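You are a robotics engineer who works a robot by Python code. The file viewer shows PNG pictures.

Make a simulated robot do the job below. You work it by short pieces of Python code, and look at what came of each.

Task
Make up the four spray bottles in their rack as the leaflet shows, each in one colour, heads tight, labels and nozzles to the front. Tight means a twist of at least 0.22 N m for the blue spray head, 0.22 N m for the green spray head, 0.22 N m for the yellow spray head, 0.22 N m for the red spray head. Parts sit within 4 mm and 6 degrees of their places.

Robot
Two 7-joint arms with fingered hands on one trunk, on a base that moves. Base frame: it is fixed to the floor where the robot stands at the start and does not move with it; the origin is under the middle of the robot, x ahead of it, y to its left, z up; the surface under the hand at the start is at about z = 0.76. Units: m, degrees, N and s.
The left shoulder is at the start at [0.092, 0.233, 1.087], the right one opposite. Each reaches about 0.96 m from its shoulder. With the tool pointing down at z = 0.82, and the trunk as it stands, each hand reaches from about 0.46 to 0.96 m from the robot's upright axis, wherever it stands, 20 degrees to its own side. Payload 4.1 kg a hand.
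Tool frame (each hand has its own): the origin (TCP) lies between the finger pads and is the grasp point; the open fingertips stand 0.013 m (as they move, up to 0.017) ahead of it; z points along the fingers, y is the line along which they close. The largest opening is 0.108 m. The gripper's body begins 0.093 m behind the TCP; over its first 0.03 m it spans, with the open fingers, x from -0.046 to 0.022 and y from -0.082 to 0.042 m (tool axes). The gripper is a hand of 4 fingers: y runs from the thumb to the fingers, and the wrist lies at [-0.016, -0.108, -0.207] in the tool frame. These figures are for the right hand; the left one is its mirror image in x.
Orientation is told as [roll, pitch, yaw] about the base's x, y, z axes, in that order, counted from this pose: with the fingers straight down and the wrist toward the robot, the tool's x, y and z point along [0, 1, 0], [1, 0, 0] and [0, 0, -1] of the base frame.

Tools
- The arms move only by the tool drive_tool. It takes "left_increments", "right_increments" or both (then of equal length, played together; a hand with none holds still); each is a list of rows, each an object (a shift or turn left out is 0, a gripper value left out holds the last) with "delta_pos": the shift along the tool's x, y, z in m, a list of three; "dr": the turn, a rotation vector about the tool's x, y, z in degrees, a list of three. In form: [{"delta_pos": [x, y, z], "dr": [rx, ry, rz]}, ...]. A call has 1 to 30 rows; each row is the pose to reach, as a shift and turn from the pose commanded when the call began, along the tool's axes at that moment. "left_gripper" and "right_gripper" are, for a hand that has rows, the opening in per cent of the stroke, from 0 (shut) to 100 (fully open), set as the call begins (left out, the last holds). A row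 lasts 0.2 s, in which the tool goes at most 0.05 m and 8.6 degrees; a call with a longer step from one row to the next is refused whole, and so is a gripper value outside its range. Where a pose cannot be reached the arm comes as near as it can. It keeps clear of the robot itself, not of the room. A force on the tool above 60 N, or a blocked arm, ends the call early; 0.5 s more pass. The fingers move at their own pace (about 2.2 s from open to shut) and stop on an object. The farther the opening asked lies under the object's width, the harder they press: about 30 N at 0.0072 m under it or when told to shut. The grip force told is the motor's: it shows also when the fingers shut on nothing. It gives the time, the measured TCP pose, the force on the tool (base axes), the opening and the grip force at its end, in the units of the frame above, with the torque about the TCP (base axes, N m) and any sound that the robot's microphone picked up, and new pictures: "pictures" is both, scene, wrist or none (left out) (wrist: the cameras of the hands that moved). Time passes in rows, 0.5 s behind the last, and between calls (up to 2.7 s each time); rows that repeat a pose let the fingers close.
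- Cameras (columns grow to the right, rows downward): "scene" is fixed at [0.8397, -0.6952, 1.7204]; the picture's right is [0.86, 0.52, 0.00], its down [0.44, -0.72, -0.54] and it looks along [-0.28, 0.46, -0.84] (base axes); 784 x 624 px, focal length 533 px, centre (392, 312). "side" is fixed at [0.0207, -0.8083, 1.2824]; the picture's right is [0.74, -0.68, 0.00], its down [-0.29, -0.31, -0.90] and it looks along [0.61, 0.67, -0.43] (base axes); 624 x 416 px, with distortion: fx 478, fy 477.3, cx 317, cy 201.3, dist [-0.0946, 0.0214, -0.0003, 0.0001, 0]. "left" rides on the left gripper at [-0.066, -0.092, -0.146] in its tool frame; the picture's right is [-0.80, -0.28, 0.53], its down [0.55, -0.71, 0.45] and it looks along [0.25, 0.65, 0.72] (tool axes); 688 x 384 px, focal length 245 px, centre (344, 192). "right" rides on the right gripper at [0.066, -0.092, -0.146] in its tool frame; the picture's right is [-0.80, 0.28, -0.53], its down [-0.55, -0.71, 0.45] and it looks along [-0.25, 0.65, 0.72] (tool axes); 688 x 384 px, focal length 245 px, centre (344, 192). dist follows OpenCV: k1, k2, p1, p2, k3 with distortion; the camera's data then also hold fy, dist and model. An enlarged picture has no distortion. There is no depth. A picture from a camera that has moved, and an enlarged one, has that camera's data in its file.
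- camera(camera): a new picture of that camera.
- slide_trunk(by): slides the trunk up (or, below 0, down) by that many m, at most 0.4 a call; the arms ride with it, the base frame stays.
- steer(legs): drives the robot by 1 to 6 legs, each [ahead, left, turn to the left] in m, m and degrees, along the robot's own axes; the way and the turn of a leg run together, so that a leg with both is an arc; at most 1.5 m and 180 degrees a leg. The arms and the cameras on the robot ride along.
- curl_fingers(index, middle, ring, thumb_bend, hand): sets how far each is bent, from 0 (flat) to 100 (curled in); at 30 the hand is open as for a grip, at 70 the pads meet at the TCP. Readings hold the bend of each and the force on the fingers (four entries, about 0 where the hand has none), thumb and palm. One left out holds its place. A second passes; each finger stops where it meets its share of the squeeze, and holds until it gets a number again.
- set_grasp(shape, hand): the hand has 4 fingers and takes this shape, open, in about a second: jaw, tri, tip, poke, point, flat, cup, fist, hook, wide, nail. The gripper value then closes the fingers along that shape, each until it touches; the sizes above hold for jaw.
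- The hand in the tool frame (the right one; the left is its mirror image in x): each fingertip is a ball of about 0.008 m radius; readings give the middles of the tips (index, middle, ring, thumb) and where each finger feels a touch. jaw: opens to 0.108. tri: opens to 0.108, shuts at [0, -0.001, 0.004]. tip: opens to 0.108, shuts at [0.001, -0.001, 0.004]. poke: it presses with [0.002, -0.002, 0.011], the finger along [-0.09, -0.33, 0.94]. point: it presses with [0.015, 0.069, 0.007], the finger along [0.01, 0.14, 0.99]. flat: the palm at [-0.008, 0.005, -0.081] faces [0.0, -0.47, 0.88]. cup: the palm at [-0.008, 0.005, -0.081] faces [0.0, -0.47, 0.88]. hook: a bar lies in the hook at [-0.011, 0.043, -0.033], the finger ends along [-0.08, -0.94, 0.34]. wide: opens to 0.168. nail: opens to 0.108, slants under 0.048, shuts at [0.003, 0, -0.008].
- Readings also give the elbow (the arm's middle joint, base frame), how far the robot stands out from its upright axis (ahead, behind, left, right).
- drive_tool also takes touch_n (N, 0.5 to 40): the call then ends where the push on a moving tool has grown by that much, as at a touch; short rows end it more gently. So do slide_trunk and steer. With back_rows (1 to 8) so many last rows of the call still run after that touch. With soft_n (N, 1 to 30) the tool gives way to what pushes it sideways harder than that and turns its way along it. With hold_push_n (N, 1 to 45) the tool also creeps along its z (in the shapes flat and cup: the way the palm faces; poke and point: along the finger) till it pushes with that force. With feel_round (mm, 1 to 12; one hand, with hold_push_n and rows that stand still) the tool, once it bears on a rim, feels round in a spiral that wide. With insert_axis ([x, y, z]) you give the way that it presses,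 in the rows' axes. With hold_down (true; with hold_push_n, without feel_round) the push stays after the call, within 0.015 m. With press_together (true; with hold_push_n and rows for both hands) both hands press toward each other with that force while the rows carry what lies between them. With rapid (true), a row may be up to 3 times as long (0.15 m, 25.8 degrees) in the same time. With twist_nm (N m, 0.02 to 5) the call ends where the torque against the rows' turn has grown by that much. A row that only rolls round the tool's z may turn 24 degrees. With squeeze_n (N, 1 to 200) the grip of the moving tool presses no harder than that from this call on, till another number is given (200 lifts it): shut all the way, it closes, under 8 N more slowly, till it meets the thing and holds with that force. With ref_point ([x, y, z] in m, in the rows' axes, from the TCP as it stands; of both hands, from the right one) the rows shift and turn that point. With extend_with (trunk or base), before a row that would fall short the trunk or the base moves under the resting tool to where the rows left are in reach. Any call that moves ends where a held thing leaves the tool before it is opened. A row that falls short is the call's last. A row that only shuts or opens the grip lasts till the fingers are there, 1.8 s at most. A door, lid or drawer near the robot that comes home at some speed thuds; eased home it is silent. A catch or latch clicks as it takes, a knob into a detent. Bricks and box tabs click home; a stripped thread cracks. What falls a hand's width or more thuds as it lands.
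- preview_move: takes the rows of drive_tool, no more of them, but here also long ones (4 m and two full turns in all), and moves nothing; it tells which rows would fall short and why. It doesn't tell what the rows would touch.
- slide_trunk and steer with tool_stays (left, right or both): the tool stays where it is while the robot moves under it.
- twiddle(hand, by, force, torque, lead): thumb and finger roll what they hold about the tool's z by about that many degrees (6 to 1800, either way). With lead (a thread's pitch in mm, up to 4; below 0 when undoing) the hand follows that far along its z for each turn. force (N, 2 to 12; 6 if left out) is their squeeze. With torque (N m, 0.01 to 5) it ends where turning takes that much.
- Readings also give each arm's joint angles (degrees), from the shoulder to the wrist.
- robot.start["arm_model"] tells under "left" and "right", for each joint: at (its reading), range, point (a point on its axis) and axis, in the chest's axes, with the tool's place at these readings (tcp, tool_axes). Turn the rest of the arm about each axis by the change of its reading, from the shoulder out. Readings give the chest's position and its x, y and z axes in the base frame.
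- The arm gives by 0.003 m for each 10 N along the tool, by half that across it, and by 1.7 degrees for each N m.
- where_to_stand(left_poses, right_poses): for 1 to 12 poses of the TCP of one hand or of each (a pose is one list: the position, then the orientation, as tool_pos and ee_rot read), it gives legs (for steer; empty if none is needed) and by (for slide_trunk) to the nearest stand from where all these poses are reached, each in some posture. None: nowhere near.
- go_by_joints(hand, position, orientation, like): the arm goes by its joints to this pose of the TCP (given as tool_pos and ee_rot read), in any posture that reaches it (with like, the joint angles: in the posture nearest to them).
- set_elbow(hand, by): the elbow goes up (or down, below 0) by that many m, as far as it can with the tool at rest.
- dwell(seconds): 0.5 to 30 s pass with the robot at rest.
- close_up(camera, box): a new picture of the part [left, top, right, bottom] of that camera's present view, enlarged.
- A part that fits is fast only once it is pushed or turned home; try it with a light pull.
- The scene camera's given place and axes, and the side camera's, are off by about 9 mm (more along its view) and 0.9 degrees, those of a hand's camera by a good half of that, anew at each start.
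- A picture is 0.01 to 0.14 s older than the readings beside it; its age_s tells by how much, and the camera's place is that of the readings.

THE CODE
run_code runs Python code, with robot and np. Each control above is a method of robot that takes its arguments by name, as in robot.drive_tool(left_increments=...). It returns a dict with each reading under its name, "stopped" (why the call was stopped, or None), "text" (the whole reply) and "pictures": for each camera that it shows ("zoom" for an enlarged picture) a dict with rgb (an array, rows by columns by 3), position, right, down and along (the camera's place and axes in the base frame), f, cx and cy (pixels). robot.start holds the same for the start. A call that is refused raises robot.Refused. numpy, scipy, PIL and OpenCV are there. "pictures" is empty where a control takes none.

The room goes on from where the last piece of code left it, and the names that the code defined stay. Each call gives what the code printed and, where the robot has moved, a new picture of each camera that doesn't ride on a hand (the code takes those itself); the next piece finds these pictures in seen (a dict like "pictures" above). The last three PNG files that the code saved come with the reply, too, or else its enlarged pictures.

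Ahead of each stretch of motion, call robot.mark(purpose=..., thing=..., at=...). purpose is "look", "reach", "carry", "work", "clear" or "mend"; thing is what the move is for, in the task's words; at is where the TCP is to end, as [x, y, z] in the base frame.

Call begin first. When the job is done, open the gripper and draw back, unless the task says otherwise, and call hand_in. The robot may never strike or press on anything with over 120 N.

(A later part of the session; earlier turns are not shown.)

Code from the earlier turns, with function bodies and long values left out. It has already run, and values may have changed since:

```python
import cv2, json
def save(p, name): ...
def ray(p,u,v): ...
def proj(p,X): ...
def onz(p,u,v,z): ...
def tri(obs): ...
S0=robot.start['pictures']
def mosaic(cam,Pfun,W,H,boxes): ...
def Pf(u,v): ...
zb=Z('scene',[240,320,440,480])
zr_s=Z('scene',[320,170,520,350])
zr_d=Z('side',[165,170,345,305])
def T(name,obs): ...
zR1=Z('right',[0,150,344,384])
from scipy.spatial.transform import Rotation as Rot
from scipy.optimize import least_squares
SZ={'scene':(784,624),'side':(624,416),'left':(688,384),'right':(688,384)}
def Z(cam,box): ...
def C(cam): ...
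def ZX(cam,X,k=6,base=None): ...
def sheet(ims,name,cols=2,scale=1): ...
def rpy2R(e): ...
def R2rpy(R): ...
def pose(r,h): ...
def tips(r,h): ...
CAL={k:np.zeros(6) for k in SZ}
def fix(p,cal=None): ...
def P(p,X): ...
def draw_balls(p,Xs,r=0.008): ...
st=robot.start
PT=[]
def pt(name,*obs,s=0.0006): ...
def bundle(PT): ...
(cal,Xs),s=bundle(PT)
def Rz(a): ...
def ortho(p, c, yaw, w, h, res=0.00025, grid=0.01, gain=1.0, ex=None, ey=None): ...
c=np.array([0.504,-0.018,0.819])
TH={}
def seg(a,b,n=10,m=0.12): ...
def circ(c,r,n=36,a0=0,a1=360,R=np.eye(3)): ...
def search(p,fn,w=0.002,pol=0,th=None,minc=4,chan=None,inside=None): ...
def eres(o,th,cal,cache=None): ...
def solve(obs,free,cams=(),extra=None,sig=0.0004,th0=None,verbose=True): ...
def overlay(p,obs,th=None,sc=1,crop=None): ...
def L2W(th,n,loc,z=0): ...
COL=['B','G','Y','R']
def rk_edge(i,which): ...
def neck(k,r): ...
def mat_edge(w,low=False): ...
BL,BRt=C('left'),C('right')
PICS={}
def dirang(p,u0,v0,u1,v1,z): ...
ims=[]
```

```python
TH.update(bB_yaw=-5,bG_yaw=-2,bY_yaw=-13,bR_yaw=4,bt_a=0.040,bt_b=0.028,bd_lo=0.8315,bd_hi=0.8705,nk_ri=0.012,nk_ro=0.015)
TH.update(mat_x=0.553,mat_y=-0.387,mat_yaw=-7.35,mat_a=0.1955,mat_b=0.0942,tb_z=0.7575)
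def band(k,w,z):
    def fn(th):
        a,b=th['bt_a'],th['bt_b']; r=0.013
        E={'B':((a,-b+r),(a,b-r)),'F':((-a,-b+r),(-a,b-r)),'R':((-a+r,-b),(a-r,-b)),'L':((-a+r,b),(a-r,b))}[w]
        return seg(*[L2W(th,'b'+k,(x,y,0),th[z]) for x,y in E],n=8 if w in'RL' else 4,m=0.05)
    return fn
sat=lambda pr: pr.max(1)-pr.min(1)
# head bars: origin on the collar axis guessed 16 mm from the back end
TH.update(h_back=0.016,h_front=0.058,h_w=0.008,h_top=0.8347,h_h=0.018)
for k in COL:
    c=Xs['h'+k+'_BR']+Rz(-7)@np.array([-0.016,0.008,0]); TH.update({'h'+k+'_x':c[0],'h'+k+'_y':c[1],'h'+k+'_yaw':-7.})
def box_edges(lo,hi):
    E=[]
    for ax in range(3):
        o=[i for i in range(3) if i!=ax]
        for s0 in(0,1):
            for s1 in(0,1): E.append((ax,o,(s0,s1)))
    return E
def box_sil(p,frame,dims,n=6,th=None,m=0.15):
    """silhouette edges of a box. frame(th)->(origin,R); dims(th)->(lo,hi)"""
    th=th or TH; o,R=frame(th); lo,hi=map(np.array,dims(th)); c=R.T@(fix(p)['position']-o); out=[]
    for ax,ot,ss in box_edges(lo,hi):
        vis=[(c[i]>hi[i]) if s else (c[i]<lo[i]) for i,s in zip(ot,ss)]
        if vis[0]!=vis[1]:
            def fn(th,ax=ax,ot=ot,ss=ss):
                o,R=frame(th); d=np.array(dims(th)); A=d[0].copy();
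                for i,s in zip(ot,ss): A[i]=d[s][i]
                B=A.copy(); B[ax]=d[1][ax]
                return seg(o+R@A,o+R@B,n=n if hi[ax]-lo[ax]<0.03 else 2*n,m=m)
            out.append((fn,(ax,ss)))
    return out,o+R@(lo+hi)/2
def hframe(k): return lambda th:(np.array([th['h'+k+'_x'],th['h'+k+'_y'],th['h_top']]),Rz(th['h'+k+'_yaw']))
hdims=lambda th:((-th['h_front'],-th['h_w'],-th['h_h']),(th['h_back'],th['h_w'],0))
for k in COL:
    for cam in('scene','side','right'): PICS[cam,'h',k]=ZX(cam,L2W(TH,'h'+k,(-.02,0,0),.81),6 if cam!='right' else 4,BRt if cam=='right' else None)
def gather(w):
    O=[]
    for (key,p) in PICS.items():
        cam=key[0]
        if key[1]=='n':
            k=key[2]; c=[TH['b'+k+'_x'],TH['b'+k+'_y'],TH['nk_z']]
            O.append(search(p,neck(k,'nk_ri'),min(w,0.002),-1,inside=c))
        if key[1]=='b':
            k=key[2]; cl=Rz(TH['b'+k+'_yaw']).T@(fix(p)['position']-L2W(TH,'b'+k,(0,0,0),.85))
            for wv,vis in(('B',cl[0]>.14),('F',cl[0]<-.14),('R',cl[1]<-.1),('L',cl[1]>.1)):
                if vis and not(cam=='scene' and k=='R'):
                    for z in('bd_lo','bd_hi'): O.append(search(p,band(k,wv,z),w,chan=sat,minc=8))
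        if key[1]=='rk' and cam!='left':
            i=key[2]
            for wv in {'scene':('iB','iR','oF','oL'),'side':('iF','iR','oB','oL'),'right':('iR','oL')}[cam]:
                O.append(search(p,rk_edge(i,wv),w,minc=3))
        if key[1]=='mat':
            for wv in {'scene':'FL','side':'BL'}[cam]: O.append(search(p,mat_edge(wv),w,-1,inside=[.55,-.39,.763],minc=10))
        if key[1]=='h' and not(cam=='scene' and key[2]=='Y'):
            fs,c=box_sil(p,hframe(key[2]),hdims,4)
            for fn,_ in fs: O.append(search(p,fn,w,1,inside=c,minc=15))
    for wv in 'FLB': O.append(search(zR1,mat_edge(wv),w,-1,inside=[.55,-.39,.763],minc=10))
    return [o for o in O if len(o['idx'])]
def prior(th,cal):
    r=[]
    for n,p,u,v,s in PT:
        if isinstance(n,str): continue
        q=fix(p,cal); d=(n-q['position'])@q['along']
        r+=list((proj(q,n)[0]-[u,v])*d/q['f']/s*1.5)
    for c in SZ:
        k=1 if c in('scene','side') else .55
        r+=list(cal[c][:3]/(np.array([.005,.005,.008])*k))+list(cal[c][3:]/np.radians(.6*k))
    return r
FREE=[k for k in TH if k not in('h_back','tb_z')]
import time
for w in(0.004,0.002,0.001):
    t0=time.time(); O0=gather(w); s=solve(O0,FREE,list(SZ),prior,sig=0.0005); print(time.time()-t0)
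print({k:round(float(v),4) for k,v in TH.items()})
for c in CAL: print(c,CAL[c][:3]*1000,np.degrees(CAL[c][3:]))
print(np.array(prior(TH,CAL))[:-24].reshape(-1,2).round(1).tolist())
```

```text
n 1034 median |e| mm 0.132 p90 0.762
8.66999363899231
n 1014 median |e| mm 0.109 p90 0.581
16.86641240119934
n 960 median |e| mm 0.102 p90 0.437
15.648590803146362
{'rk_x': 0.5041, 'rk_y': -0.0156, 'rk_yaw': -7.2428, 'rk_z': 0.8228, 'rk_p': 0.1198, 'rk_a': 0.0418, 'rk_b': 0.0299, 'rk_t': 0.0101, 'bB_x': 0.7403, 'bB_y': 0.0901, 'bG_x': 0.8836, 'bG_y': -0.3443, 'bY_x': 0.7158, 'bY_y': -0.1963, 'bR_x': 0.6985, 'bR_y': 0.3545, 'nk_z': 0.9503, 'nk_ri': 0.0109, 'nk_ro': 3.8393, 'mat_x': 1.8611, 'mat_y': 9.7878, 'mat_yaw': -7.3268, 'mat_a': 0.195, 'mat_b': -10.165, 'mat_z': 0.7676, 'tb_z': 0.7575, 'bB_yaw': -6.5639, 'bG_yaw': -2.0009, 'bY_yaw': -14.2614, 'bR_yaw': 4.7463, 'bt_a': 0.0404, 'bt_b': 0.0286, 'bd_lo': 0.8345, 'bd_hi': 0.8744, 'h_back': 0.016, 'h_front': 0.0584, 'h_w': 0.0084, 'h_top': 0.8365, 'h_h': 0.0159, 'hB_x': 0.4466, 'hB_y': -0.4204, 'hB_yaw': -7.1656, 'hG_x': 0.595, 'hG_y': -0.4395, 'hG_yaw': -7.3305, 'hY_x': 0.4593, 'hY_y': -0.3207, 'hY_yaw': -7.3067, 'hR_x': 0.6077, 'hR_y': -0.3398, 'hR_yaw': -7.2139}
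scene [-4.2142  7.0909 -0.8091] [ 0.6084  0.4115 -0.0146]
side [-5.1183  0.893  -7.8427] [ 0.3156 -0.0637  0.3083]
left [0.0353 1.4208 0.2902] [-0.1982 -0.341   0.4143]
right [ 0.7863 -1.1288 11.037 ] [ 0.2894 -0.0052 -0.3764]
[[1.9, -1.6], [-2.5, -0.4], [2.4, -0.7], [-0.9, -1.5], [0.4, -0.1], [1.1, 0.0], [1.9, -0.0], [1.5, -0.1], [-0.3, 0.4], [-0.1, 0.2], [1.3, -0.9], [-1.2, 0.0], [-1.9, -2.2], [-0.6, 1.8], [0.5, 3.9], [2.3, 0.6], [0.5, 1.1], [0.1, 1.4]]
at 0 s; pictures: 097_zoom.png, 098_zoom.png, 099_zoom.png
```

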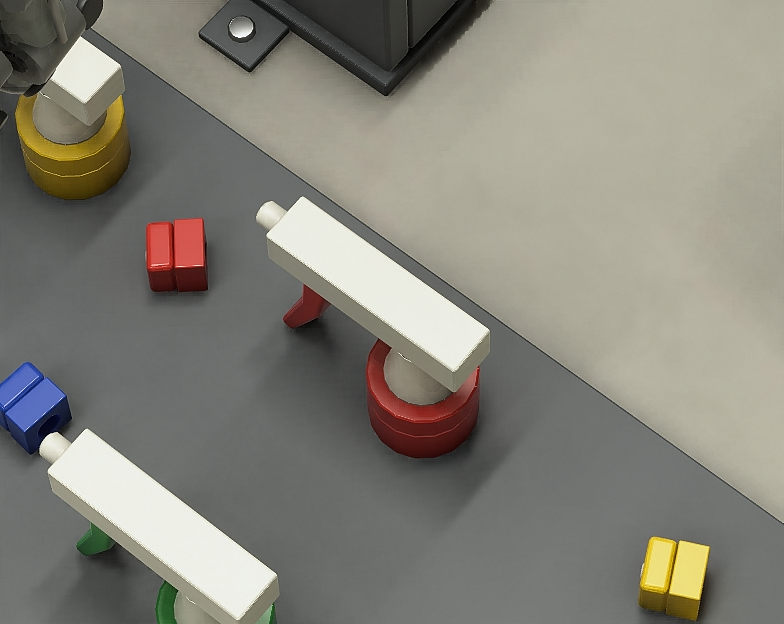

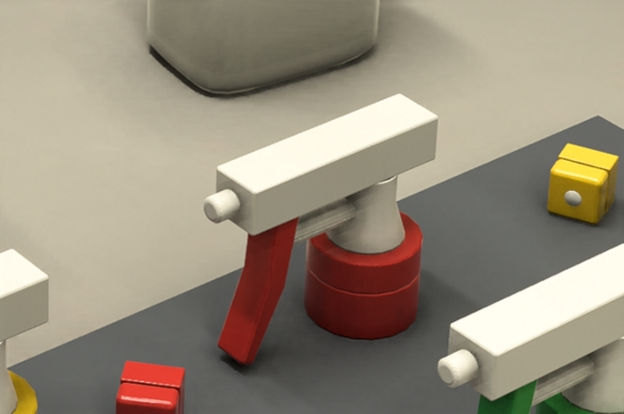

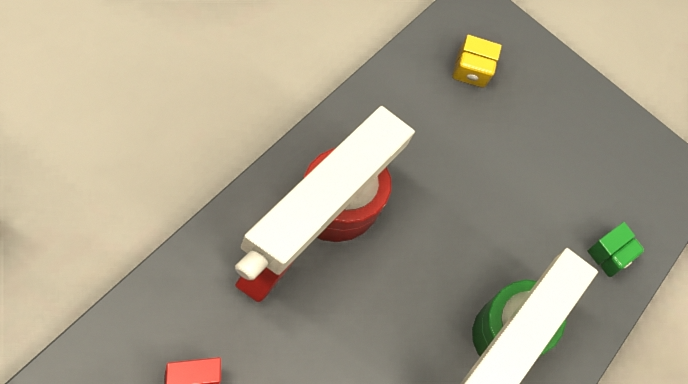

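```python
TH.update(nk_ro=0.014,mat_b=0.0942)
c=np.array([TH['mat_x'],TH['mat_y'],0])+Rz(TH['mat_yaw'])@np.array([0,-10.165-0.0942,0]); TH['mat_x'],TH['mat_y']=c[:2]
ST={'r':robot.start}
LOG=[]
def rpose(h): return pose(ST['r'],h)
def down(yaw): return rpy2R([0,0,yaw])
def yaw_of(R): return R2rpy(R)[2]
def plan(p0,Ra,wps,v=0.045,w=7.8,round_=0.03,ease=True,vend=None):
    """wps: list of (pos,R). returns poses on a rounded path with eased ends"""
    Pp=[np.array(p0,float)]+[np.array(x[0],float) for x in wps]; Rs=[Ra]+[x[1] for x in wps]
    pts=[];rots=[]
    from scipy.spatial.transform import Slerp
    cost=[]
    for i in range(len(Pp)-1):
        ang=np.degrees(Rot.from_matrix(Rs[i].T@Rs[i+1]).magnitude())
        cost.append(max(np.linalg.norm(Pp[i+1]-Pp[i]),ang/w*v,1e-4))
    S=np.concatenate([[0],np.cumsum(cost)]); L=S[-1]
    sl=Slerp(S,Rot.from_matrix(np.array(Rs))); PP=np.array(Pp)
    def at(s):
        r=min(round_,s,L-s); ss=np.clip(s+np.linspace(-r,r,9),0,L)
        pos=np.stack([np.interp(ss,S,PP[:,j]) for j in range(3)],1).mean(0)
        return pos,sl(ss).mean().as_matrix()
    if ease:
        n=1
        while True:
            k=np.arange(n); prof=np.minimum(1,np.minimum((k+1)/2.2,(n-k)/3.0))
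            if prof.sum()*v>=L: break
            n+=1
    else:
        n=int(np.ceil(L/v)); prof=np.ones(n)
    ss=np.cumsum(prof)/prof.sum()*L
    return [at(min(s,L)) for s in ss]
def torows(p0,Ra,poses):
    return [dict(delta_pos=[float(x) for x in Ra.T@(p-p0)],dr=[float(x) for x in Rot.from_matrix(Ra.T@R).as_rotvec(degrees=True)]) for p,R in poses]
def show(r,hs=('left','right')):
    for h in hs:
        print(h,'pos',np.array(r[h+'_tool_pos']),'rot',r[h+'_ee_rot'],'F',r[h+'_wrist_force'],'T',r[h+'_torque'],'w',r[h+'_width'],'gf',r[h+'_gripper_force'],'ff',r[h+'_finger forces'])
    ex=[l for l in r['text'].split('\n') if not l.startswith(('left_','right_','t:','trunk travel','robot x','stands out','chest ','at '))]
    print('t',r['t'],'stopped:',r['stopped'],ex)
def upd(r,hs=('left','right'),quiet=False):
    ST['r']=r; LOG.append({k:v for k,v in r.items() if k!='pictures'})
    for k,p in r['pictures'].items(): p['cam']=k
    if not quiet: show(r,hs)
    return r
def drive(poses,grip=None,quiet=False,base=None,**kw):
    """poses: {hand:[(p,R),...]}"""
    n=max(len(x) for x in poses.values()); a={}
    for h,x in poses.items():
        x=list(x)+[x[-1]]*(n-len(x)); p0,Ra=(base or {}).get(h) or rpose(h)
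        a[h+'_increments']=torows(p0,Ra,x)
        if grip and grip.get(h) is not None: a[h+'_gripper']=float(grip[h])
    return upd(robot.drive_tool(**a,**kw),list(poses),quiet)
def go(h,wps,grip=None,v=0.045,w=7.8,round_=0.03,ease=True,hold=0,quiet=False,**kw):
    ps=plan(*rpose(h),wps,v,w,round_,ease); ps+= [ps[-1]]*hold
    return drive({h:ps},{h:grip},quiet,**kw)
def prev(h,wps):
    r=robot.preview_move(**{h+'_increments':torows(*rpose(h),wps)}); return r['text']
def pocket(k): return L2W(TH,'rk',(0,(1.5-COL.index(k))*TH['rk_p'],0),0)
def V(p,z): return np.array([p[0],p[1],z],float)
def bot(k): return np.array([TH['b'+k+'_x'],TH['b'+k+'_y'],0])
for k in COL: print(k,pocket(k),bot(k))
for h,k,y in(('left','B',-20),('right','Y',20),('right','G',20),('left','R',-30)):
    y2=y+TH['rk_yaw']-TH['b'+k+'_yaw']
    print(h,k,prev(h,[(V(bot(k),1.0),down(y)),(V(bot(k),.944),down(y)),(V(bot(k),1.02),down(y)),(V(pocket(k),1.02),down(y2)),(V(pocket(k),.95),down(y2))]))
```

```text
B [0.5268 0.1626 0.    ] [0.7403 0.0901 0.    ]
G [0.5117 0.0438 0.    ] [ 0.8836 -0.3443  0.    ]
Y [ 0.4966 -0.075   0.    ] [ 0.7158 -0.1963  0.    ]
R [ 0.4815 -0.1938  0.    ] [0.6985 0.3545 0.    ]
left B every row is in reach
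left fingertips at the last pose, as now bent (base frame): [[0.58, 0.134, 0.947], [0.588, 0.151, 0.947], [0.594, 0.168, 0.951], [0.472, 0.192, 0.948]]
right Y right hand would fall short: row 1, 2, 3, 4, 5 (row 1: joint 1, 2 at its end (1 is at the shoulder); short by 0.052 m and 3.0 degrees; another posture of the arm reaches the last pose; with extend_with the robot looks for a place from which the rows are in reach)
right fingertips at the last pose, as now bent (base frame): [[0.546, -0.038, 0.947], [0.556, -0.054, 0.947], [0.564, -0.07, 0.951], [0.445, -0.107, 0.949]]
right G right hand would fall short: row 1, 2, 3, 4, 5 (row 1: joint 1, 2 at its end (1 is at the shoulder); short by 0.152 m and 8.0 degrees; another posture of the arm reaches the last pose; with extend_with the robot looks for a place from which the rows are in reach)
right fingertips at the last pose, as now bent (base frame): [[0.568, 0.07, 0.947], [0.574, 0.052, 0.947], [0.578, 0.034, 0.951], [0.454, 0.023, 0.949]]
left R every row is in reach
left fingertips at the last pose, as now bent (base frame): [[0.521, -0.24, 0.947], [0.534, -0.227, 0.947], [0.546, -0.214, 0.951], [0.441, -0.147, 0.949]]
at 0 s; pictures: scene, side
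```

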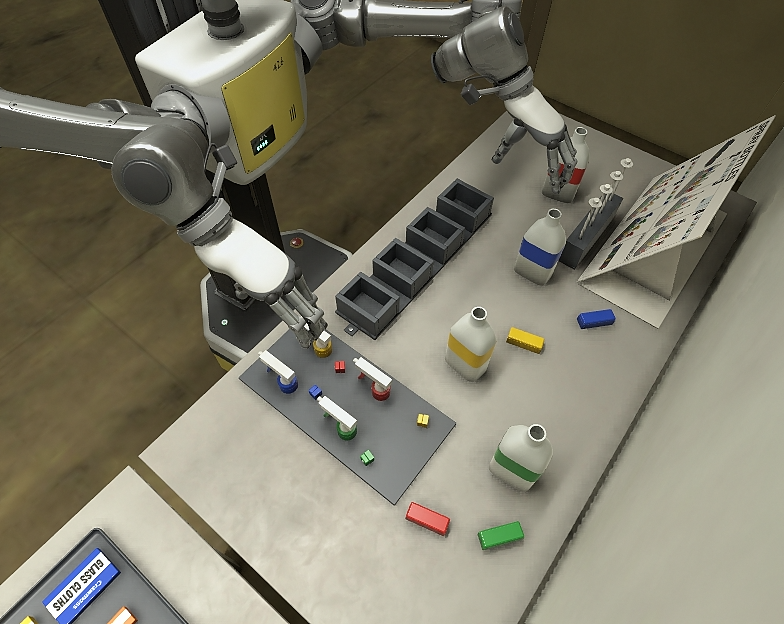

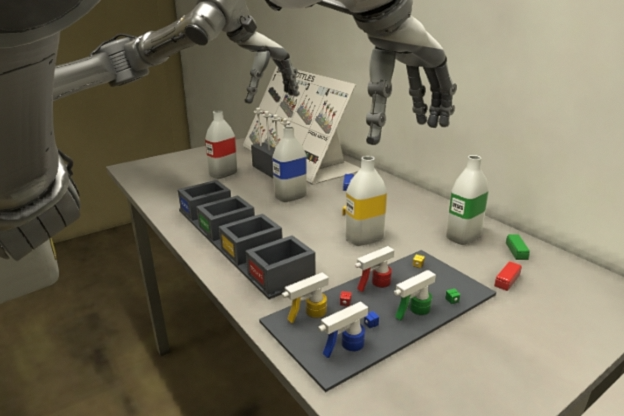

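```python
AM=robot.start['arm_model']
def chest(r=None):
    r=r or ST['r']; return np.array(r['chest position']),np.array(r['chest axes']).T
def rod(a,t):
    K=np.array([[0,-a[2],a[1]],[a[2],0,-a[0]],[-a[1],a[0],0]]); return np.eye(3)+np.sin(t)*K+(1-np.cos(t))*K@K
AX={h:np.array(AM[h]['axis'])/np.linalg.norm(AM[h]['axis'],axis=1)[:,None] for h in AM}
def fk(h,q,ch=None):
    m=AM[h]; c,Rc=ch or chest(); R=Rc.copy(); t=c.copy(); pts=[];axs=[]
    for i in range(7):
        p=np.array(m['point'][i]); pts.append(R@p+t); axs.append(R@AX[h][i])
        Ri=rod(AX[h][i],np.radians(q[i]-m['at'][i])); t=t+R@(p-Ri@p); R=R@Ri
    return R@np.array(m['tcp'])+t, R@np.array(m['tool_axes']).T, np.array(pts), np.array(axs)
def ik(h,p,R,q0,ch=None,it=80,qref=None,mg=4):
    lo,hi=np.array(AM[h]['range']).T; lo=lo+mg; hi=hi-mg; q=np.clip(np.array(q0,float),lo,hi); mid=(lo+hi)/2
    for k in range(it):
        x,Rx,pts,axs=fk(h,q,ch); e=np.concatenate([p-x,0.3*Rot.from_matrix(R@Rx.T).as_rotvec()])
        J=np.vstack([np.cross(axs,x-pts).T,0.3*axs.T])
        u=(q-mid)/((hi-lo)/2); g=-0.25*u**5 if qref is None else 0.2*np.radians(np.array(qref)-q)
        if k>it-12: g=g*0
        act=np.ones(7)
        for _ in range(2):
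            Ja=J*act; Jp=Ja.T@np.linalg.inv(Ja@Ja.T+2e-4*np.eye(6)); dq=Jp@e+(np.eye(7)-Jp@Ja)@(g*act)
            act=act*~(((q<=lo)&(dq<0))|((q>=hi)&(dq>0)))
        dq=np.degrees(dq*act); dq*=min(1,15/max(abs(dq).max(),1e-9)); q=np.clip(q+dq,lo,hi)
    return q,np.linalg.norm(e),pts[3]
for h in AM: print(fk(h,st[h+'_joint angles'])[0],st[h+'_tool_pos'])
print(fk('right',st['left_joint angles'])[0], R2rpy(fk('right',st['left_joint angles'])[1]))
qn=[70,40,-45,90,60,-80,60]
c0,Rc=chest()
for dz in (0,0.15,0.3):
    ch=(c0+[0,0,dz],Rc); print('dz',dz)
    for k in 'BR':
        for h in('right','left'):
            sg=1 if h=='right' else -1; ok=[]
            for d in(1,-1):
                q=ik(h,V(pocket(k),0.995),down(30*sg),qn,ch)[0]
                for y in np.arange(30,230*d,10*d):
                    q2,e,el=ik(h,V(pocket(k),0.995),down(y*sg),q,ch,30)
                    if e>0.002: break
                    q=q2; last=(y*sg,q.round().astype(int).tolist(),el.round(2))
                ok.append(last)
            print(k,h,ok)
```

```text
[0.6682 0.0593 1.0509] [0.6714, 0.0582, 1.0469]
[ 0.4996 -0.4328  1.1124] [0.5031, -0.4348, 1.1097]
[ 0.668  -0.0599  1.051 ] [ 0.0245 -0.2205 -0.001 ]
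dz 0
B right [(np.int64(190), [115, 4, -83, 47, 147, -111, -118], array([ 0.42, -0.07,  1.22])), (np.int64(-110), [138, -10, -123, 49, 160, -108, 168], array([0.32, 0.03, 1.27]))]
B left [(np.int64(-220), [113, 48, -93, 102, 136, -111, -148], array([0.41, 0.36, 1.27])), (np.int64(-20), [55, 48, -22, 140, 65, -111, 58], array([0.38, 0.46, 0.97]))]
R right [(np.int64(-20), [55, 48, -22, 140, 65, -111, 58], array([0.38, 0.46, 0.97])), (np.int64(-20), [55, 48, -22, 140, 65, -111, 58], array([0.38, 0.46, 0.97]))]
R left [(np.int64(-200), [118, 1, -81, 51, 147, -111, -120], array([0.4 , 0.05, 1.22])), (np.int64(100), [143, -9, -114, 58, 155, -104, 168], array([ 0.29, -0.04,  1.29]))]
dz 0.15
B right [(np.int64(220), [104, -5, -86, 51, 126, -111, -144], array([ 0.42, -0.04,  1.27])), (np.int64(-100), [129, -15, -124, 60, 150, -90, 168], array([0.34, 0.04, 1.36]))]
B left [(np.int64(-220), [98, 44, -94, 106, 122, -101, -144], array([0.44, 0.36, 1.33])), (np.int64(-10), [33, 35, -31, 140, 30, -111, 52], array([0.31, 0.42, 0.97]))]
R right [(np.int64(-10), [33, 35, -31, 140, 30, -111, 52], array([0.31, 0.42, 0.97])), (np.int64(-10), [33, 35, -31, 140, 30, -111, 52], array([0.31, 0.42, 0.97]))]
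R left [(np.int64(-220), [103, -7, -81, 57, 125, -110, -135], array([0.42, 0.03, 1.27])), (np.int64(90), [134, -16, -117, 67, 145, -87, 168], array([ 0.32, -0.05,  1.38]))]
dz 0.3
B right [(np.int64(220), [86, -16, -85, 35, 106, -109, -152], array([ 0.39, -0.01,  1.3 ])), (np.int64(-70), [83, -7, -90, 74, 73, -110, 168], array([ 0.43, -0.07,  1.29]))]
B left [(np.int64(-220), [83, 37, -98, 100, 108, -94, -145], array([0.46, 0.34, 1.37])), (np.int64(70), [69, 41, -92, 122, 58, -111, 168], array([0.43, 0.39, 1.29]))]
R right [(np.int64(220), [82, 44, -99, 111, 106, -91, -140], array([ 0.44, -0.39,  1.38])), (np.int64(-60), [66, 48, -96, 134, 49, -110, 164], array([ 0.4 , -0.44,  1.29]))]
R left [(np.int64(-220), [87, -16, -85, 44, 110, -106, -143], array([0.39, 0.01, 1.31])), (np.int64(60), [86, -10, -94, 80, 74, -107, 168], array([0.42, 0.05, 1.31]))]
at 0 s; pictures: none, as the robot has not moved
```

```python
SEEDS=[[70,40,-60,90,70,-80,60],[70,30,-90,90,90,-80,0],[80,30,-90,90,100,-80,-60],[60,30,-80,100,60,-90,120]]
def best(h,p,R,dz,dxy=(0,0)):
    ch=(c0+[dxy[0],dxy[1],dz],Rc); out=[]
    lo,hi=np.array(AM[h]['range']).T
    for s_ in SEEDS:
        q,e,el=ik(h,p,R,s_,ch,50,mg=1)
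        out.append((e>0.002,-min((q-lo).min(),(hi-q).min()) if e<=0.002 else e,q,el))
    out.sort(key=lambda x:x[:2]); return out[0]
tasks=[('left','botB',V(bot('B'),.944),-20),('left','botR',V(bot('R'),.944),-10),('left','pkB',V(pocket('B'),1.02),-20),('left','pkR',V(pocket('R'),1.02),-40),
('right','botG',V(bot('G'),.944),10),('right','pkG',V(pocket('G'),1.02),10),('right','pkY',V(pocket('Y'),1.02),20),
('left','tube4',np.array([.818,.327,.94]),-20),('left','tubeB',V(pocket('B'),1.13),-30),('left','tubeR',V(pocket('R'),1.13),-50),
('right','headB',np.array([.447,-.42,.83]),83),('right','headG',np.array([.595,-.44,.83]),83),('right','hpB',V(pocket('B'),1.0),83),('right','hpB',V(pocket('B'),1.0),-20),('right','hpB',V(pocket('B'),1.0),170),('right','hpR',V(pocket('R'),1.0),83),('right','hpR',V(pocket('R'),1.0),-20),('right','hpR',V(pocket('R'),1.0),170),
('right','covG',np.array([.87,-.47,.77]),-50),('right','covG',np.array([.87,-.47,.77]),130),('left','covB',np.array([.87,.02,.77]),-50),('right','nozG',np.array([.66,-.46,.775]),83)]
for h,n,p,y in tasks:
    print(h,n,y,[('--' if b_[0] else int(-b_[1])) for b_ in (best(h,p,down(y),dz) for dz in(0,.1,.2,.3,.36))])
```

```text
left botB -20 [45, 46, 51, 58, 53]
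left botR -10 [37, 37, 42, 51, 59]
left pkB -20 [3, 1, 3, 11, 17]
left pkR -40 [26, 24, 27, 34, 35]
right botG 10 [47, 47, 39, '--', '--']
right pkG 10 [13, 10, 13, 21, 28]
right pkY 20 [1, '--', 1, 9, 16]
left tube4 -20 [57, 65, 67, 56, 43]
left tubeB -30 [14, 5, 2, 4, 7]
left tubeR -50 [35, 27, 25, 27, 30]
right headB 83 [26, 28, 49, 48, 58]
right headG 83 [39, 44, 47, 44, 35]
right hpB 83 [37, 35, 37, 43, 42]
right hpB -20 [31, 30, 25, 19, 16]
right hpB 170 [8, 15, 20, 22, 16]
right hpR 83 [14, 10, 11, 16, 22]
right hpR -20 ['--', '--', '--', 6, 14]
right hpR 170 [13, 20, 25, 29, 31]
right covG -50 [26, '--', '--', '--', '--']
right covG 130 ['--', '--', '--', '--', '--']
left covB -50 ['--', '--', '--', '--', '--']
right nozG 83 [32, 35, 23, '--', '--']
at 0 s; pictures: none, as the robot has not moved
```

```python
def mark(purpose,thing,at): robot.mark(purpose=purpose,thing=thing,at=[round(float(x),4) for x in at])
mark('reach','blue bottle',V(bot('B'),0.942))
upd(robot.slide_trunk(by=0.2,tool_stays='both'))
upd(robot.set_grasp(shape='tri',hand='left'),['left'])
print(ST['r']['left_fingertips'])
r=go('left',[(V(bot('B'),1.005),down(-37)),(V(bot('B'),0.985),down(-37))],grip=55,pictures='wrist')
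print(r['left_fingertips'],r['left_joint angles'],r['right_joint angles'],r['chest position'],r['robot x, y, heading'])
save(r['pictures']['left'],'a.png')
```

```text
left pos [0.6715 0.0583 1.046 ] rot [0.1, 0.2, 0.0] F [0.8, 0.3, -0.9] T [-0.01, -0.01, -0.01] w 0.1076 gf 0.0 ff [0.0, 0.1, 0.0, 0.1, 0.0, 0.0]
right pos [ 0.5048 -0.4338  1.1083] rot [0.0, 0.2, 0.0] F [-0.8, 0.9, -0.5] T [0.0, 0.01, -0.03] w 0.1074 gf 0.1 ff [0.1, 0.0, 0.1, 0.1, 0.1, 0.0]
t 3.6 stopped: None []
left pos [0.6715 0.0582 1.0463] rot [0.1, 0.2, 0.0] F [-0.3, -0.3, 0.7] T [0.02, 0.01, 0.0] w 0.1055 gf 0.1 ff [0.0, 0.1, 0.0, 0.0, 0.0, 0.0]
t 4.5 stopped: None []
[[-0.0101, 0.0607, 0.004], [0.01, 0.0619, 0.0043], [0.0259, -0.0069, -0.0561], [0.0072, -0.0611, 0.0021]]
left pos [0.7383 0.0907 0.9879] rot [0.0, -0.3, -37.0] F [0.7, -0.9, -0.1] T [0.0, -0.02, 0.0] w 0.0583 gf 0.0 ff [0.0, 0.0, 0.0, 0.0, 0.1, 0.0]
t 7.0 stopped: None ["left joints allow a turn about the tool's z of: [80.0, -150.0]"]
[[-0.0092, 0.0373, 0.0036], [0.0102, 0.0369, 0.0046], [0.0268, -0.007, -0.0608], [0.0039, -0.0379, 0.0032]] [65.7, 44.2, -66.4, 94.5, 59.1, -54.2, 30.6] [1.0, 117.6, -15.7, 135.8, 61.6, -37.1, 66.1] [0.0052, -0.0015, 1.268] [0.0014, 0.0022, -0.1]
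at 7 s; pictures: scene, side, a.png
```

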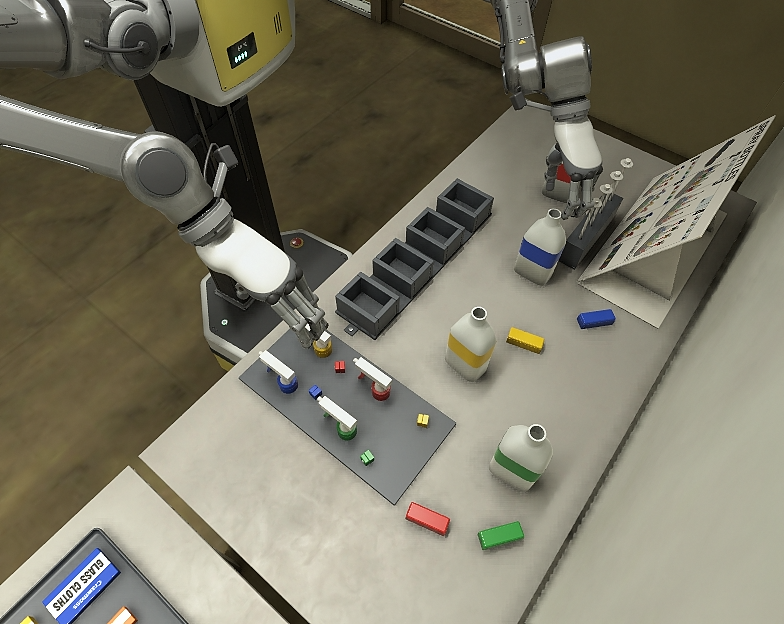

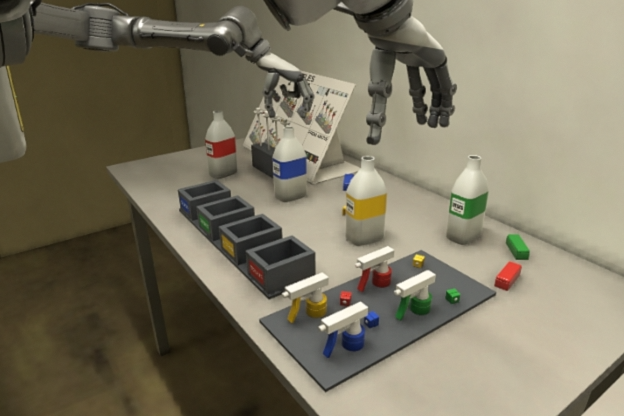

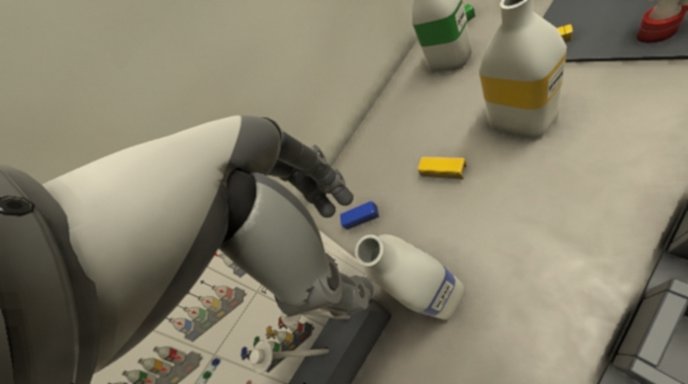

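```python
CAMT={'left':(np.array([-0.066,-0.092,-0.146])),'right':np.array([0.066,-0.092,-0.146])}
def cam_rel(p,r,h):
    t,R=pose(r,h); Rc_=np.stack([p['right'],p['down'],p['along']],1); return R.T@(p['position']-t),R.T@Rc_
print(cam_rel(S0['left'],st,'left'),cam_rel(ST['r']['pictures']['left'],ST['r'],'left'))
rr=robot.camera(camera='left'); print([k for k in rr if k!='pictures'], rr['text'])
BL=C('left'); print(BL['position'],ST['r']['pictures']['left']['position'])
pn=ZX('left',V(bot('B'),TH['nk_z']),4,BL)
o=search(pn,neck('B','nk_ri'),0.003,-1,inside=V(bot('B'),TH['nk_z']))
tl=tips(ST['r'],'left')
ps=ZX('side',V(bot('B'),.97)); pc=ZX('scene',V(bot('B'),.97))
im=overlay(pn,[o]); pn2=dict(pn,rgb=im)
sheet([draw_balls(pn2,tl),draw_balls(ps,tl),draw_balls(pc,tl)],'a.png')
```

```text
(array([-0.0646, -0.092 , -0.1456]), array([[-0.7985,  0.5476,  0.2496],
       [-0.2806, -0.7057,  0.6505],
       [ 0.5324,  0.4494,  0.7173]])) (array([-0.0634, -0.0912, -0.1452]), array([[-0.7976,  0.549 ,  0.2498],
       [-0.2825, -0.706 ,  0.6496],
       [ 0.5329,  0.4475,  0.7182]]))
['stopped', 'text', 'taken'] taken
[0.6267 0.0954 1.1326] [0.6267 0.0954 1.1326]
at 7 s; pictures: a.png
```

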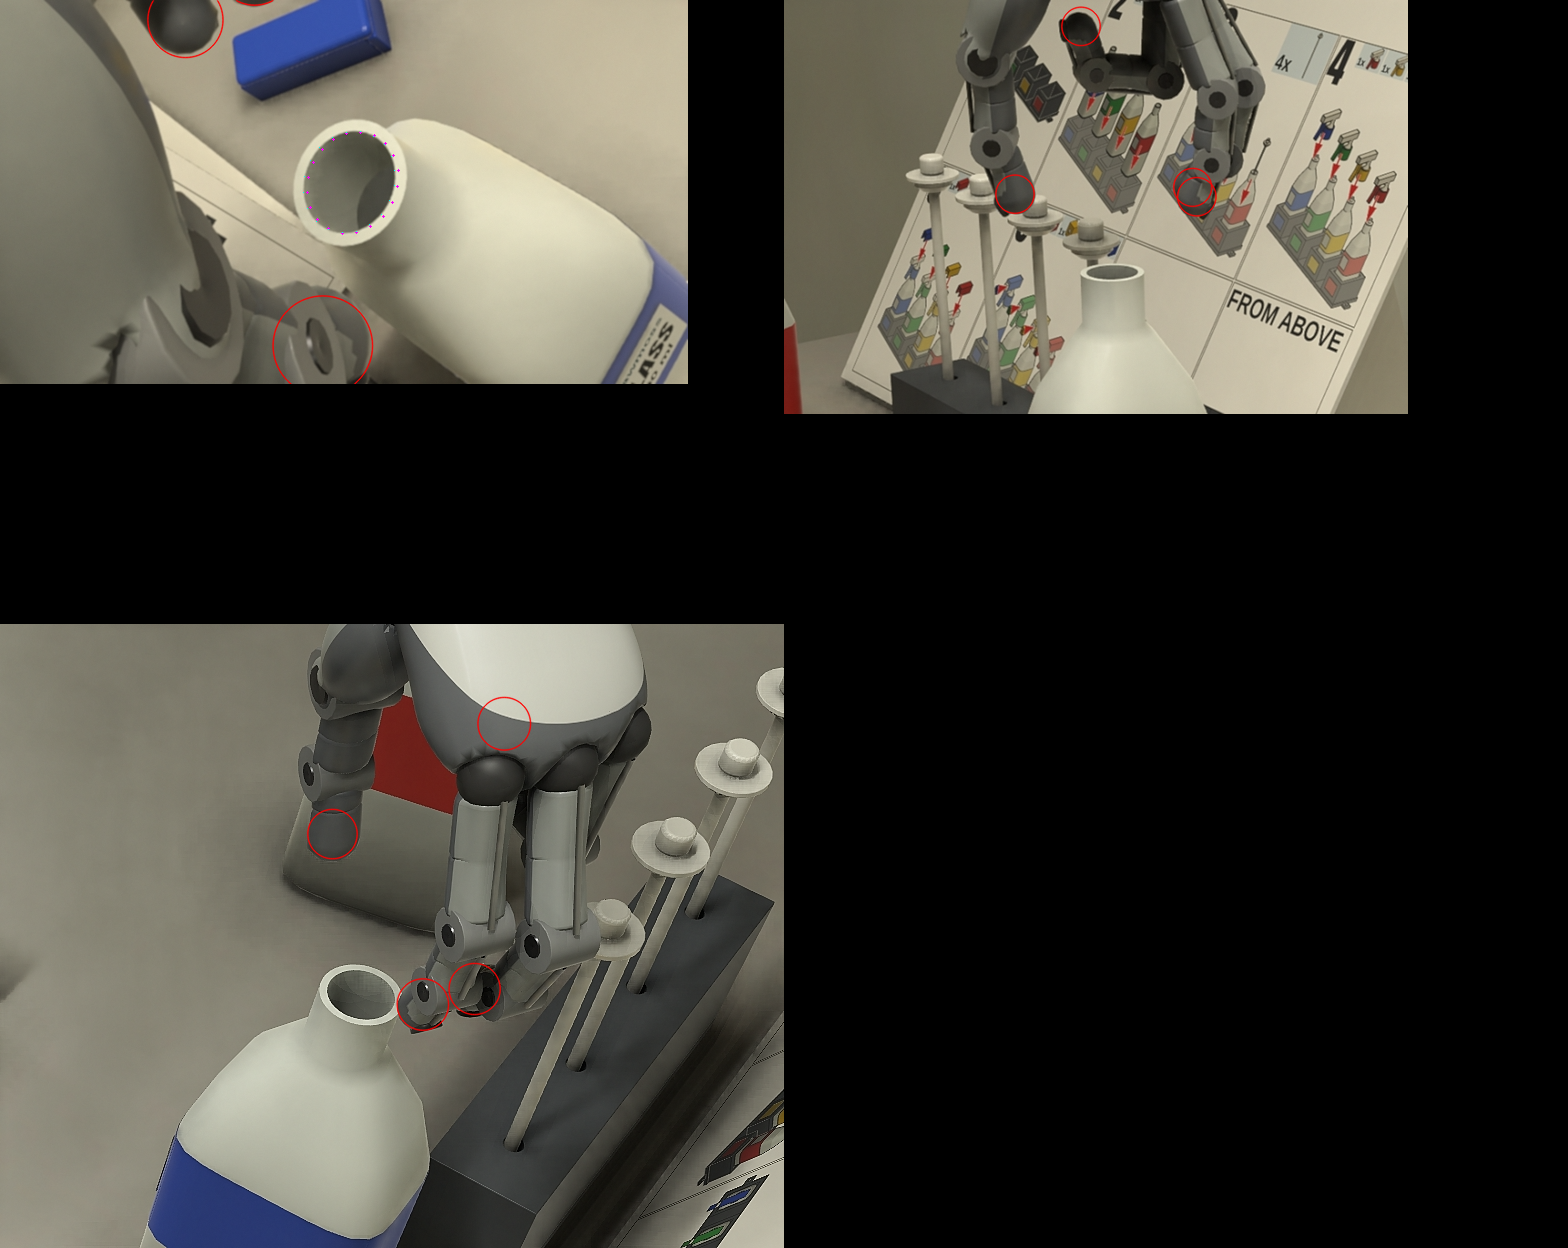

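```python
CR={h:cam_rel(S0[h],st,h)[1] for h in('left','right')}
def campose(h,p=None):
    p=p or C(h); Rc_=np.stack([p['right'],p['down'],p['along']],1); U,_,Vt=np.linalg.svd(Rc_@CR[h].T); R=U@Vt
    return p['position']-R@CAMT[h],R
STAT=[]
def stat(h,tgt=None):
    r=ST['r']; a=rpose(h)[0]; b,Rb=campose(h); c=fk(h,r[h+'_joint angles'])[0]
    STAT.append((h,tgt,a,b,c)); print('  read',a,'cam-read',(b-a)*1000,'fk-read',(c-a)*1000,'' if tgt is None else ('read-tgt',(a-tgt)*1000),'camrot',R2rpy(Rb).round(2))
stat('left')
g=V(bot('B')+[-0.001,-0.0008,0],0.942)
r=go('left',[(g,down(-37))],grip=42,v=0.03); stat('left',g)
r=drive({'left':[rpose('left')]*1},{'left':0},squeeze_n=20); stat('left')
print(r['left_fingertips'])
```

```text
read [0.7383 0.0907 0.9879] cam-read [ 2.0988  1.7575 -0.902 ] fk-read [-0.7101  1.1765  2.5043]  camrot [  0.07  -0.2  -37.06]
left pos [0.7415 0.0908 0.9408] rot [-0.1, 0.1, -37.1] F [0.1, -0.5, 1.3] T [0.0, -0.02, 0.02] w 0.0443 gf 0.0 ff [0.0, 0.0, 0.0, 0.0, 0.1, 0.0]
t 8.2 stopped: None ["left joints allow a turn about the tool's z of: [80.0, -140.0]"]
  read [0.7415 0.0908 0.9408] cam-read [-1.7351 -1.1927 -0.8594] fk-read [-2.7489  0.7459  2.3149] ('read-tgt', array([ 2.1993,  1.4911, -1.2   ])) camrot [  0.02   0.17 -37.02]
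left pos [0.7415 0.0906 0.9409] rot [-0.1, 0.1, -37.1] F [-0.1, 0.1, -0.1] T [0.01, -0.04, 0.02] w 0.0175 gf 20.3 ff [8.8, 10.0, 0.0, 0.0, 17.9, 0.0]
t 10.1 stopped: None ["left joints allow a turn about the tool's z of: [80.0, -140.0]"]
  read [0.7415 0.0906 0.9409] cam-read [-1.704  -1.1791 -0.9355] fk-read [-3.1828  0.2265  2.3483]  camrot [  0.03   0.17 -37.02]
[[-0.0092, 0.0133, 0.0042], [0.0102, 0.0158, 0.0044], [0.0259, -0.0074, -0.0657], [0.0007, -0.019, 0.0033]]
at 10 s; pictures: scene, side
```

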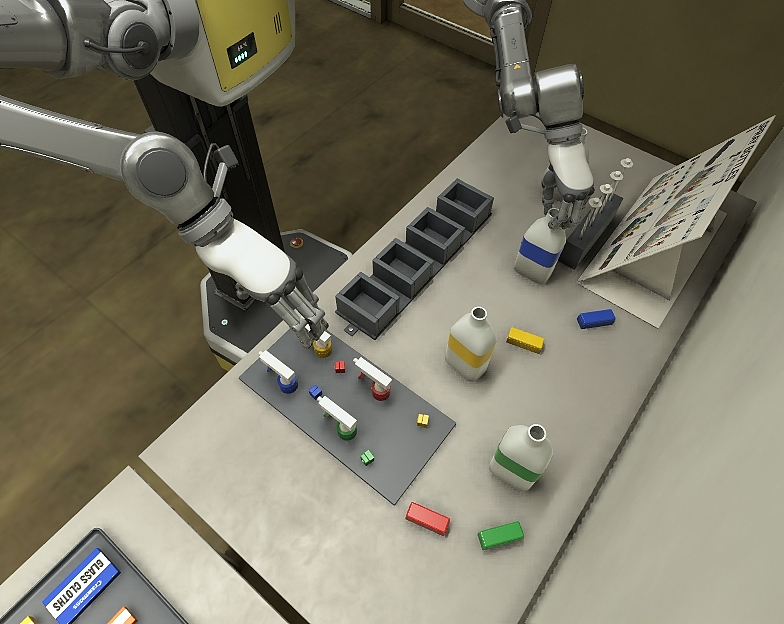

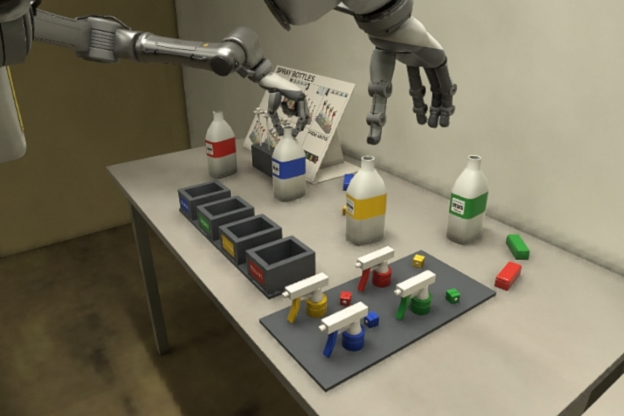

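```python
tl=tips(ST['r'],'left')
pn=ZX('left',V(bot('B'),.94),4); ps=ZX('side',V(bot('B'),.94)); pc=ZX('scene',V(bot('B'),.94))
sheet([draw_balls(pn,tl),draw_balls(ps,tl),pc,C('left')],'a.png')
```

```text
at 10 s; pictures: a.png
```

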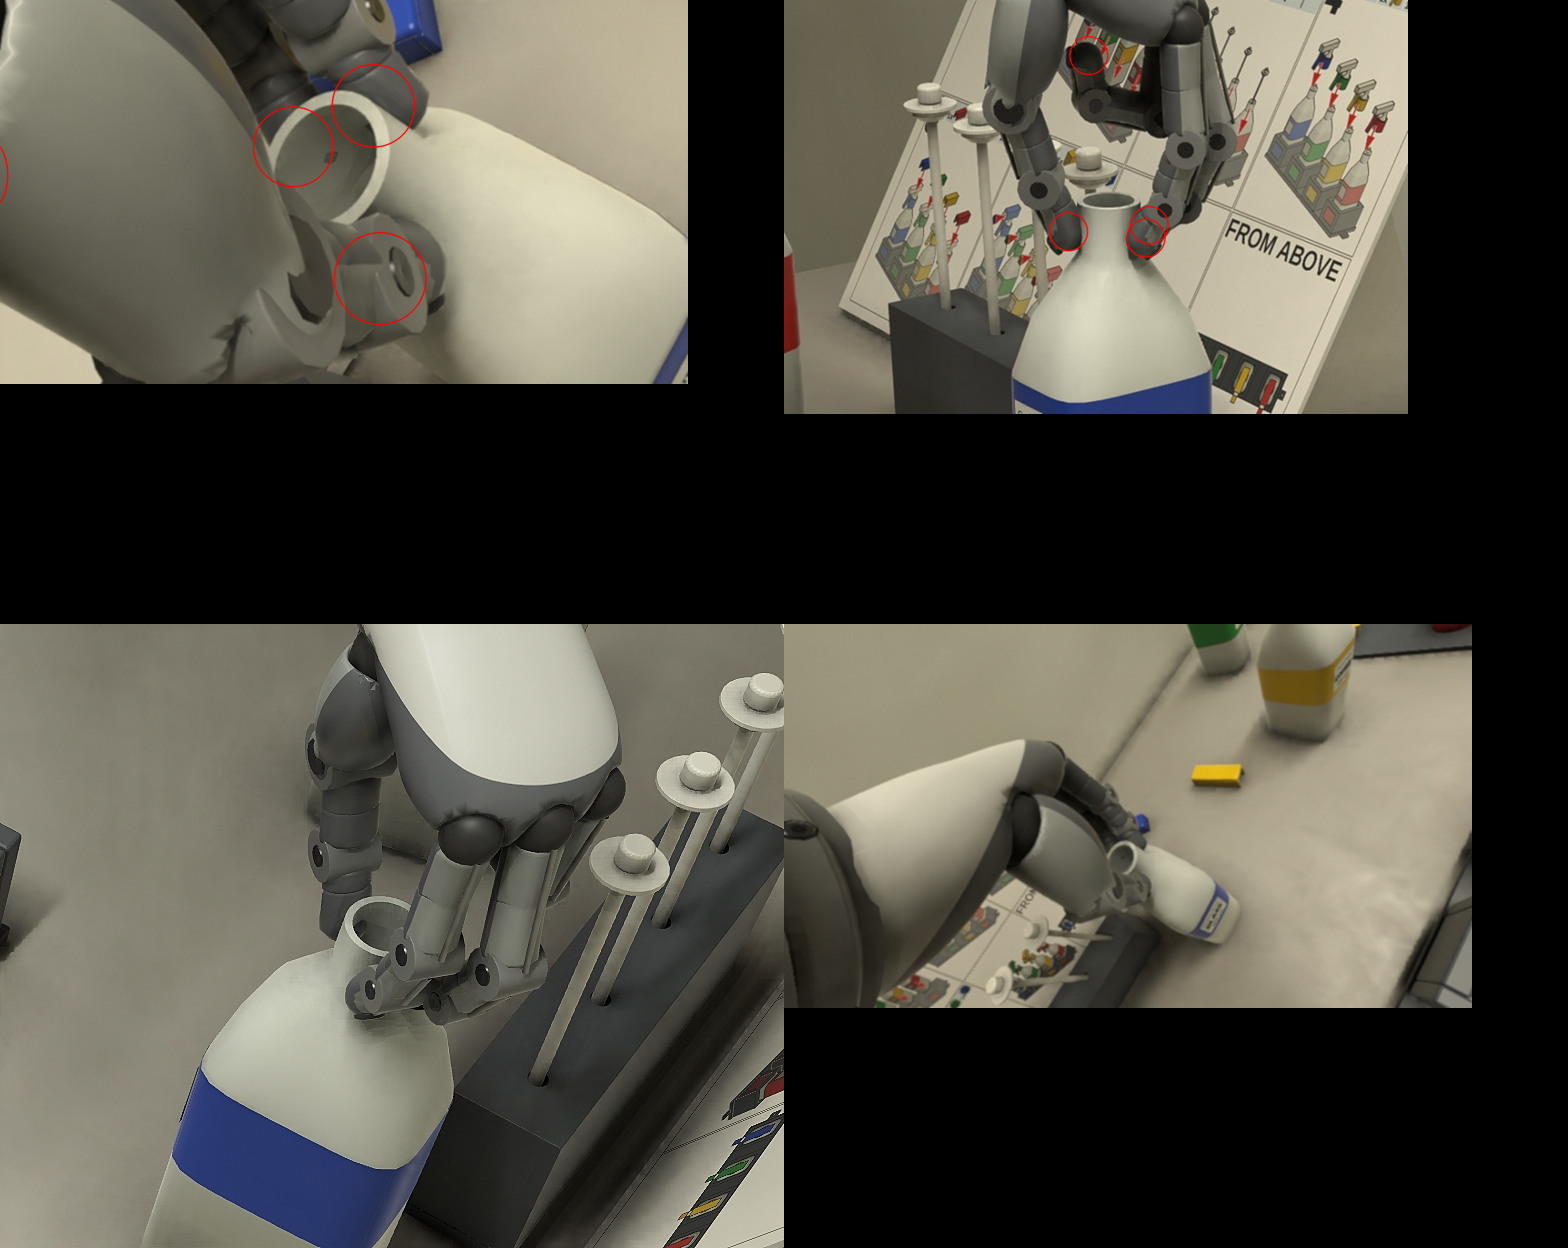

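```python
EST={'left':(np.array([0.7405,0.0902,0.941]),rpy2R([0,0.1,-37.05])),'right':rpose('right')}
FKO={}
def meas(h):
    a,Ra=rpose(h); b,Rb=campose(h)
    return (a+b)/2,Rot.from_matrix(np.array([Ra,Rb])).mean().as_matrix()
def fkp(h): return fk(h,ST['r'][h+'_joint angles'])[0]
def blend(A,B,g):
    return A[0]+g*(B[0]-A[0]), Rot.from_rotvec(g*Rot.from_matrix(B[1]@A[1].T).as_rotvec()).as_matrix()@A[1]
def mv(poses,grip=None,quiet=False,gain=None,**kw):
    f0={h:fkp(h) for h in poses}
    r=drive(poses,grip,quiet,base=EST,**kw)
    for h,x in poses.items():
        m=meas(h); old=EST[h]; tgt=x[-1]
        far=np.linalg.norm(tgt[0]-old[0])+0.2*Rot.from_matrix(tgt[1]@old[1].T).magnitude()
        odd=r['stopped'] or any(k in kw for k in('hold_push_n','soft_n')) or np.linalg.norm(m[0]-tgt[0])>0.005
        g=gain if gain is not None else (0 if far<0.002 else 0.15 if far<0.06 else 0.45)
        if odd: EST[h]=blend((old[0]+fkp(h)-f0[h],m[1]),m,0.3 if far<0.1 else 0.6)
        else: EST[h]=blend(tgt,m,g)
        STAT.append((h,tgt[0],rpose(h)[0],m[0],fkp(h)))
        if not quiet: print('  est',EST[h][0],R2rpy(EST[h][1]).round(2),'meas-tgt',((m[0]-tgt[0])*1000).round(1),'fk-est',((fkp(h)-EST[h][0])*1000).round(1),'q',r[h+'_joint angles'])
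    return r
def go(h,wps,grip=None,v=0.045,w=7.8,round_=0.03,ease=True,hold=0,quiet=False,**kw):
    ps=plan(*EST[h],wps,v,w,round_,ease); ps+=[ps[-1]]*hold
    return mv({h:ps},{h:grip},quiet,**kw)
def grip(h,val,n=1,**kw): return mv({h:[EST[h]]*n},{h:val},**kw)
def prev(h,wps): return robot.preview_move(**{h+'_increments':torows(*EST[h],wps)})['text'].split('\n')[0]
# 6-dof pose of a held thing
def setpose(n,p,R):
    e=Rot.from_matrix(R).as_euler('xyz',degrees=True)
    TH.update({n+'_x':p[0],n+'_y':p[1],n+'_z':p[2],n+'_rx':e[0],n+'_ry':e[1],n+'_yaw':e[2]})
def getpose(n,th=None):
    th=th or TH
    return np.array([th[n+'_x'],th[n+'_y'],th[n+'_z']]),Rot.from_euler('xyz',[th[n+'_rx'],th[n+'_ry'],th[n+'_yaw']],degrees=True).as_matrix()
def P6(n): return [n+s for s in('_x','_y','_z','_rx','_ry','_yaw')]
def lseg(n,A,B,k=8,m=0.05):
    def fn(th):
        p,R=getpose(n,th); return seg(p+R@np.array(A),p+R@np.array(B),k,m)
    return fn
def lcirc(n,c,r,k=20,a0=0,a1=360,Rl=np.eye(3)):
    def fn(th):
        p,R=getpose(n,th); return circ(p+R@np.array(c),r,k,a0,a1,R@Rl)
    return fn
def hold_of(h,p,R): t,Rt=EST[h]; return Rt.T@(p-t),Rt.T@R
def held(h,G): t,Rt=EST[h]; return t+Rt@G[0],Rt@G[1]
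def tool_for(G,p,R): Rt=R@G[1].T; return p-Rt@G[0],Rt
def near(n,p0,R0,sp=0.004,sr=3):
    def ex(th,cal):
        p,R=getpose(n,th); return list((p-p0)/sp)+list(Rot.from_matrix(R@R0.T).as_rotvec(degrees=True)/sr)
    return ex
def fit_bottle(p0,R0,cams=('scene','side'),ws=(0.005,0.002,0.001),name='a.png'):
    setpose('o',p0,R0); a,b=TH['bt_a'],TH['bt_b']; r=0.013
    zs=[TH['bd_lo']-TH['nk_z'],TH['bd_hi']-TH['nk_z']]
    pics=[ZX(c,p0-[0,0,.085],{'scene':4.5,'side':3.2}.get(c,2.2)) for c in cams]
    for w in ws:
        O=[]
        for p in pics:
            pp,R=getpose('o'); cl=R.T@(fix(p)['position']-pp); d=np.linalg.norm(cl)
            for (A,B),vis,n in((((a,-b+r),(a,b-r)),cl[0]>a+.1*d,5),(((-a,-b+r),(-a,b-r)),cl[0]<-a-.1*d,5),(((-a+r,-b),(a-r,-b)),cl[1]<-b-.1*d,8),(((-a+r,b),(a-r,b)),cl[1]>b+.1*d,8)):
                if vis:
                    for z in zs: O.append(search(p,lseg('o',(*A,z),(*B,z),n),w,chan=sat,minc=10))
            o=search(p,lcirc('o',(0,0,0),TH['nk_ri']),min(w,.002),-1,inside=pp,minc=15); o['s']=0.0008 if p['cam'] in('scene','side') else 0.0015; O.append(o)
        O=[o for o in O if len(o['idx'])]
        solve(O,P6('o'),extra=near('o',p0,R0),verbose=(w==ws[-1]))
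    if name: sheet([overlay(p,O) for p in pics],name)
    p,R=getpose('o'); print('neck',p,'rpy',Rot.from_matrix(R).as_euler('xyz',degrees=True).round(2),'foot',p+R@[0,0,-0.189],'vs guess',((p-p0)*1000).round(1))
    return p,R
Gb=hold_of('left',V(bot('B'),TH['nk_z']),Rz(TH['bB_yaw']))
RK=Rz(TH['rk_yaw'])
t,Rt=tool_for(Gb,V(pocket('B'),TH['nk_z']+0.074),RK)
mark('carry','blue bottle',t-[0,0,0.067])
p,R=EST['left']
go('left',[(p+[-0.01,0,0.085],R),(t+[0,0,0.012],Rt),(t,Rt)],v=0.04)
pb,Rb=fit_bottle(*held('left',Gb),cams=('scene','side','left'))
print(pocket('B'))
```

```text
left pos [0.526  0.1629 1.0156] rot [0.0, 0.1, -37.7] F [-0.6, -0.5, -1.0] T [-0.02, 0.02, 0.01] w 0.0171 gf 19.9 ff [7.5, 10.0, 0.0, 0.1, 18.0, 0.0]
t 12.6 stopped: None ["left joints allow a turn about the tool's z of: [230.0, -110.0]"]
  est [0.5268 0.1629 1.0147] [  0.02   0.13 -37.75] meas-tgt [-0.4  0.3 -0.6] fk-est [-2.2  0.2  1.7] q [51.7, 68.7, -62.4, 138.7, 47.5, -61.0, 49.5]
n 73 median |e| mm 0.351 p90 0.727
neck [0.5266 0.1625 1.0246] rpy [-4.25  0.95 -6.33] foot [0.522  0.149  0.8361] vs guess [ 0.  -0.2  0.6]
[0.5268 0.1626 0.    ]
at 13 s; pictures: scene, side, a.png
```

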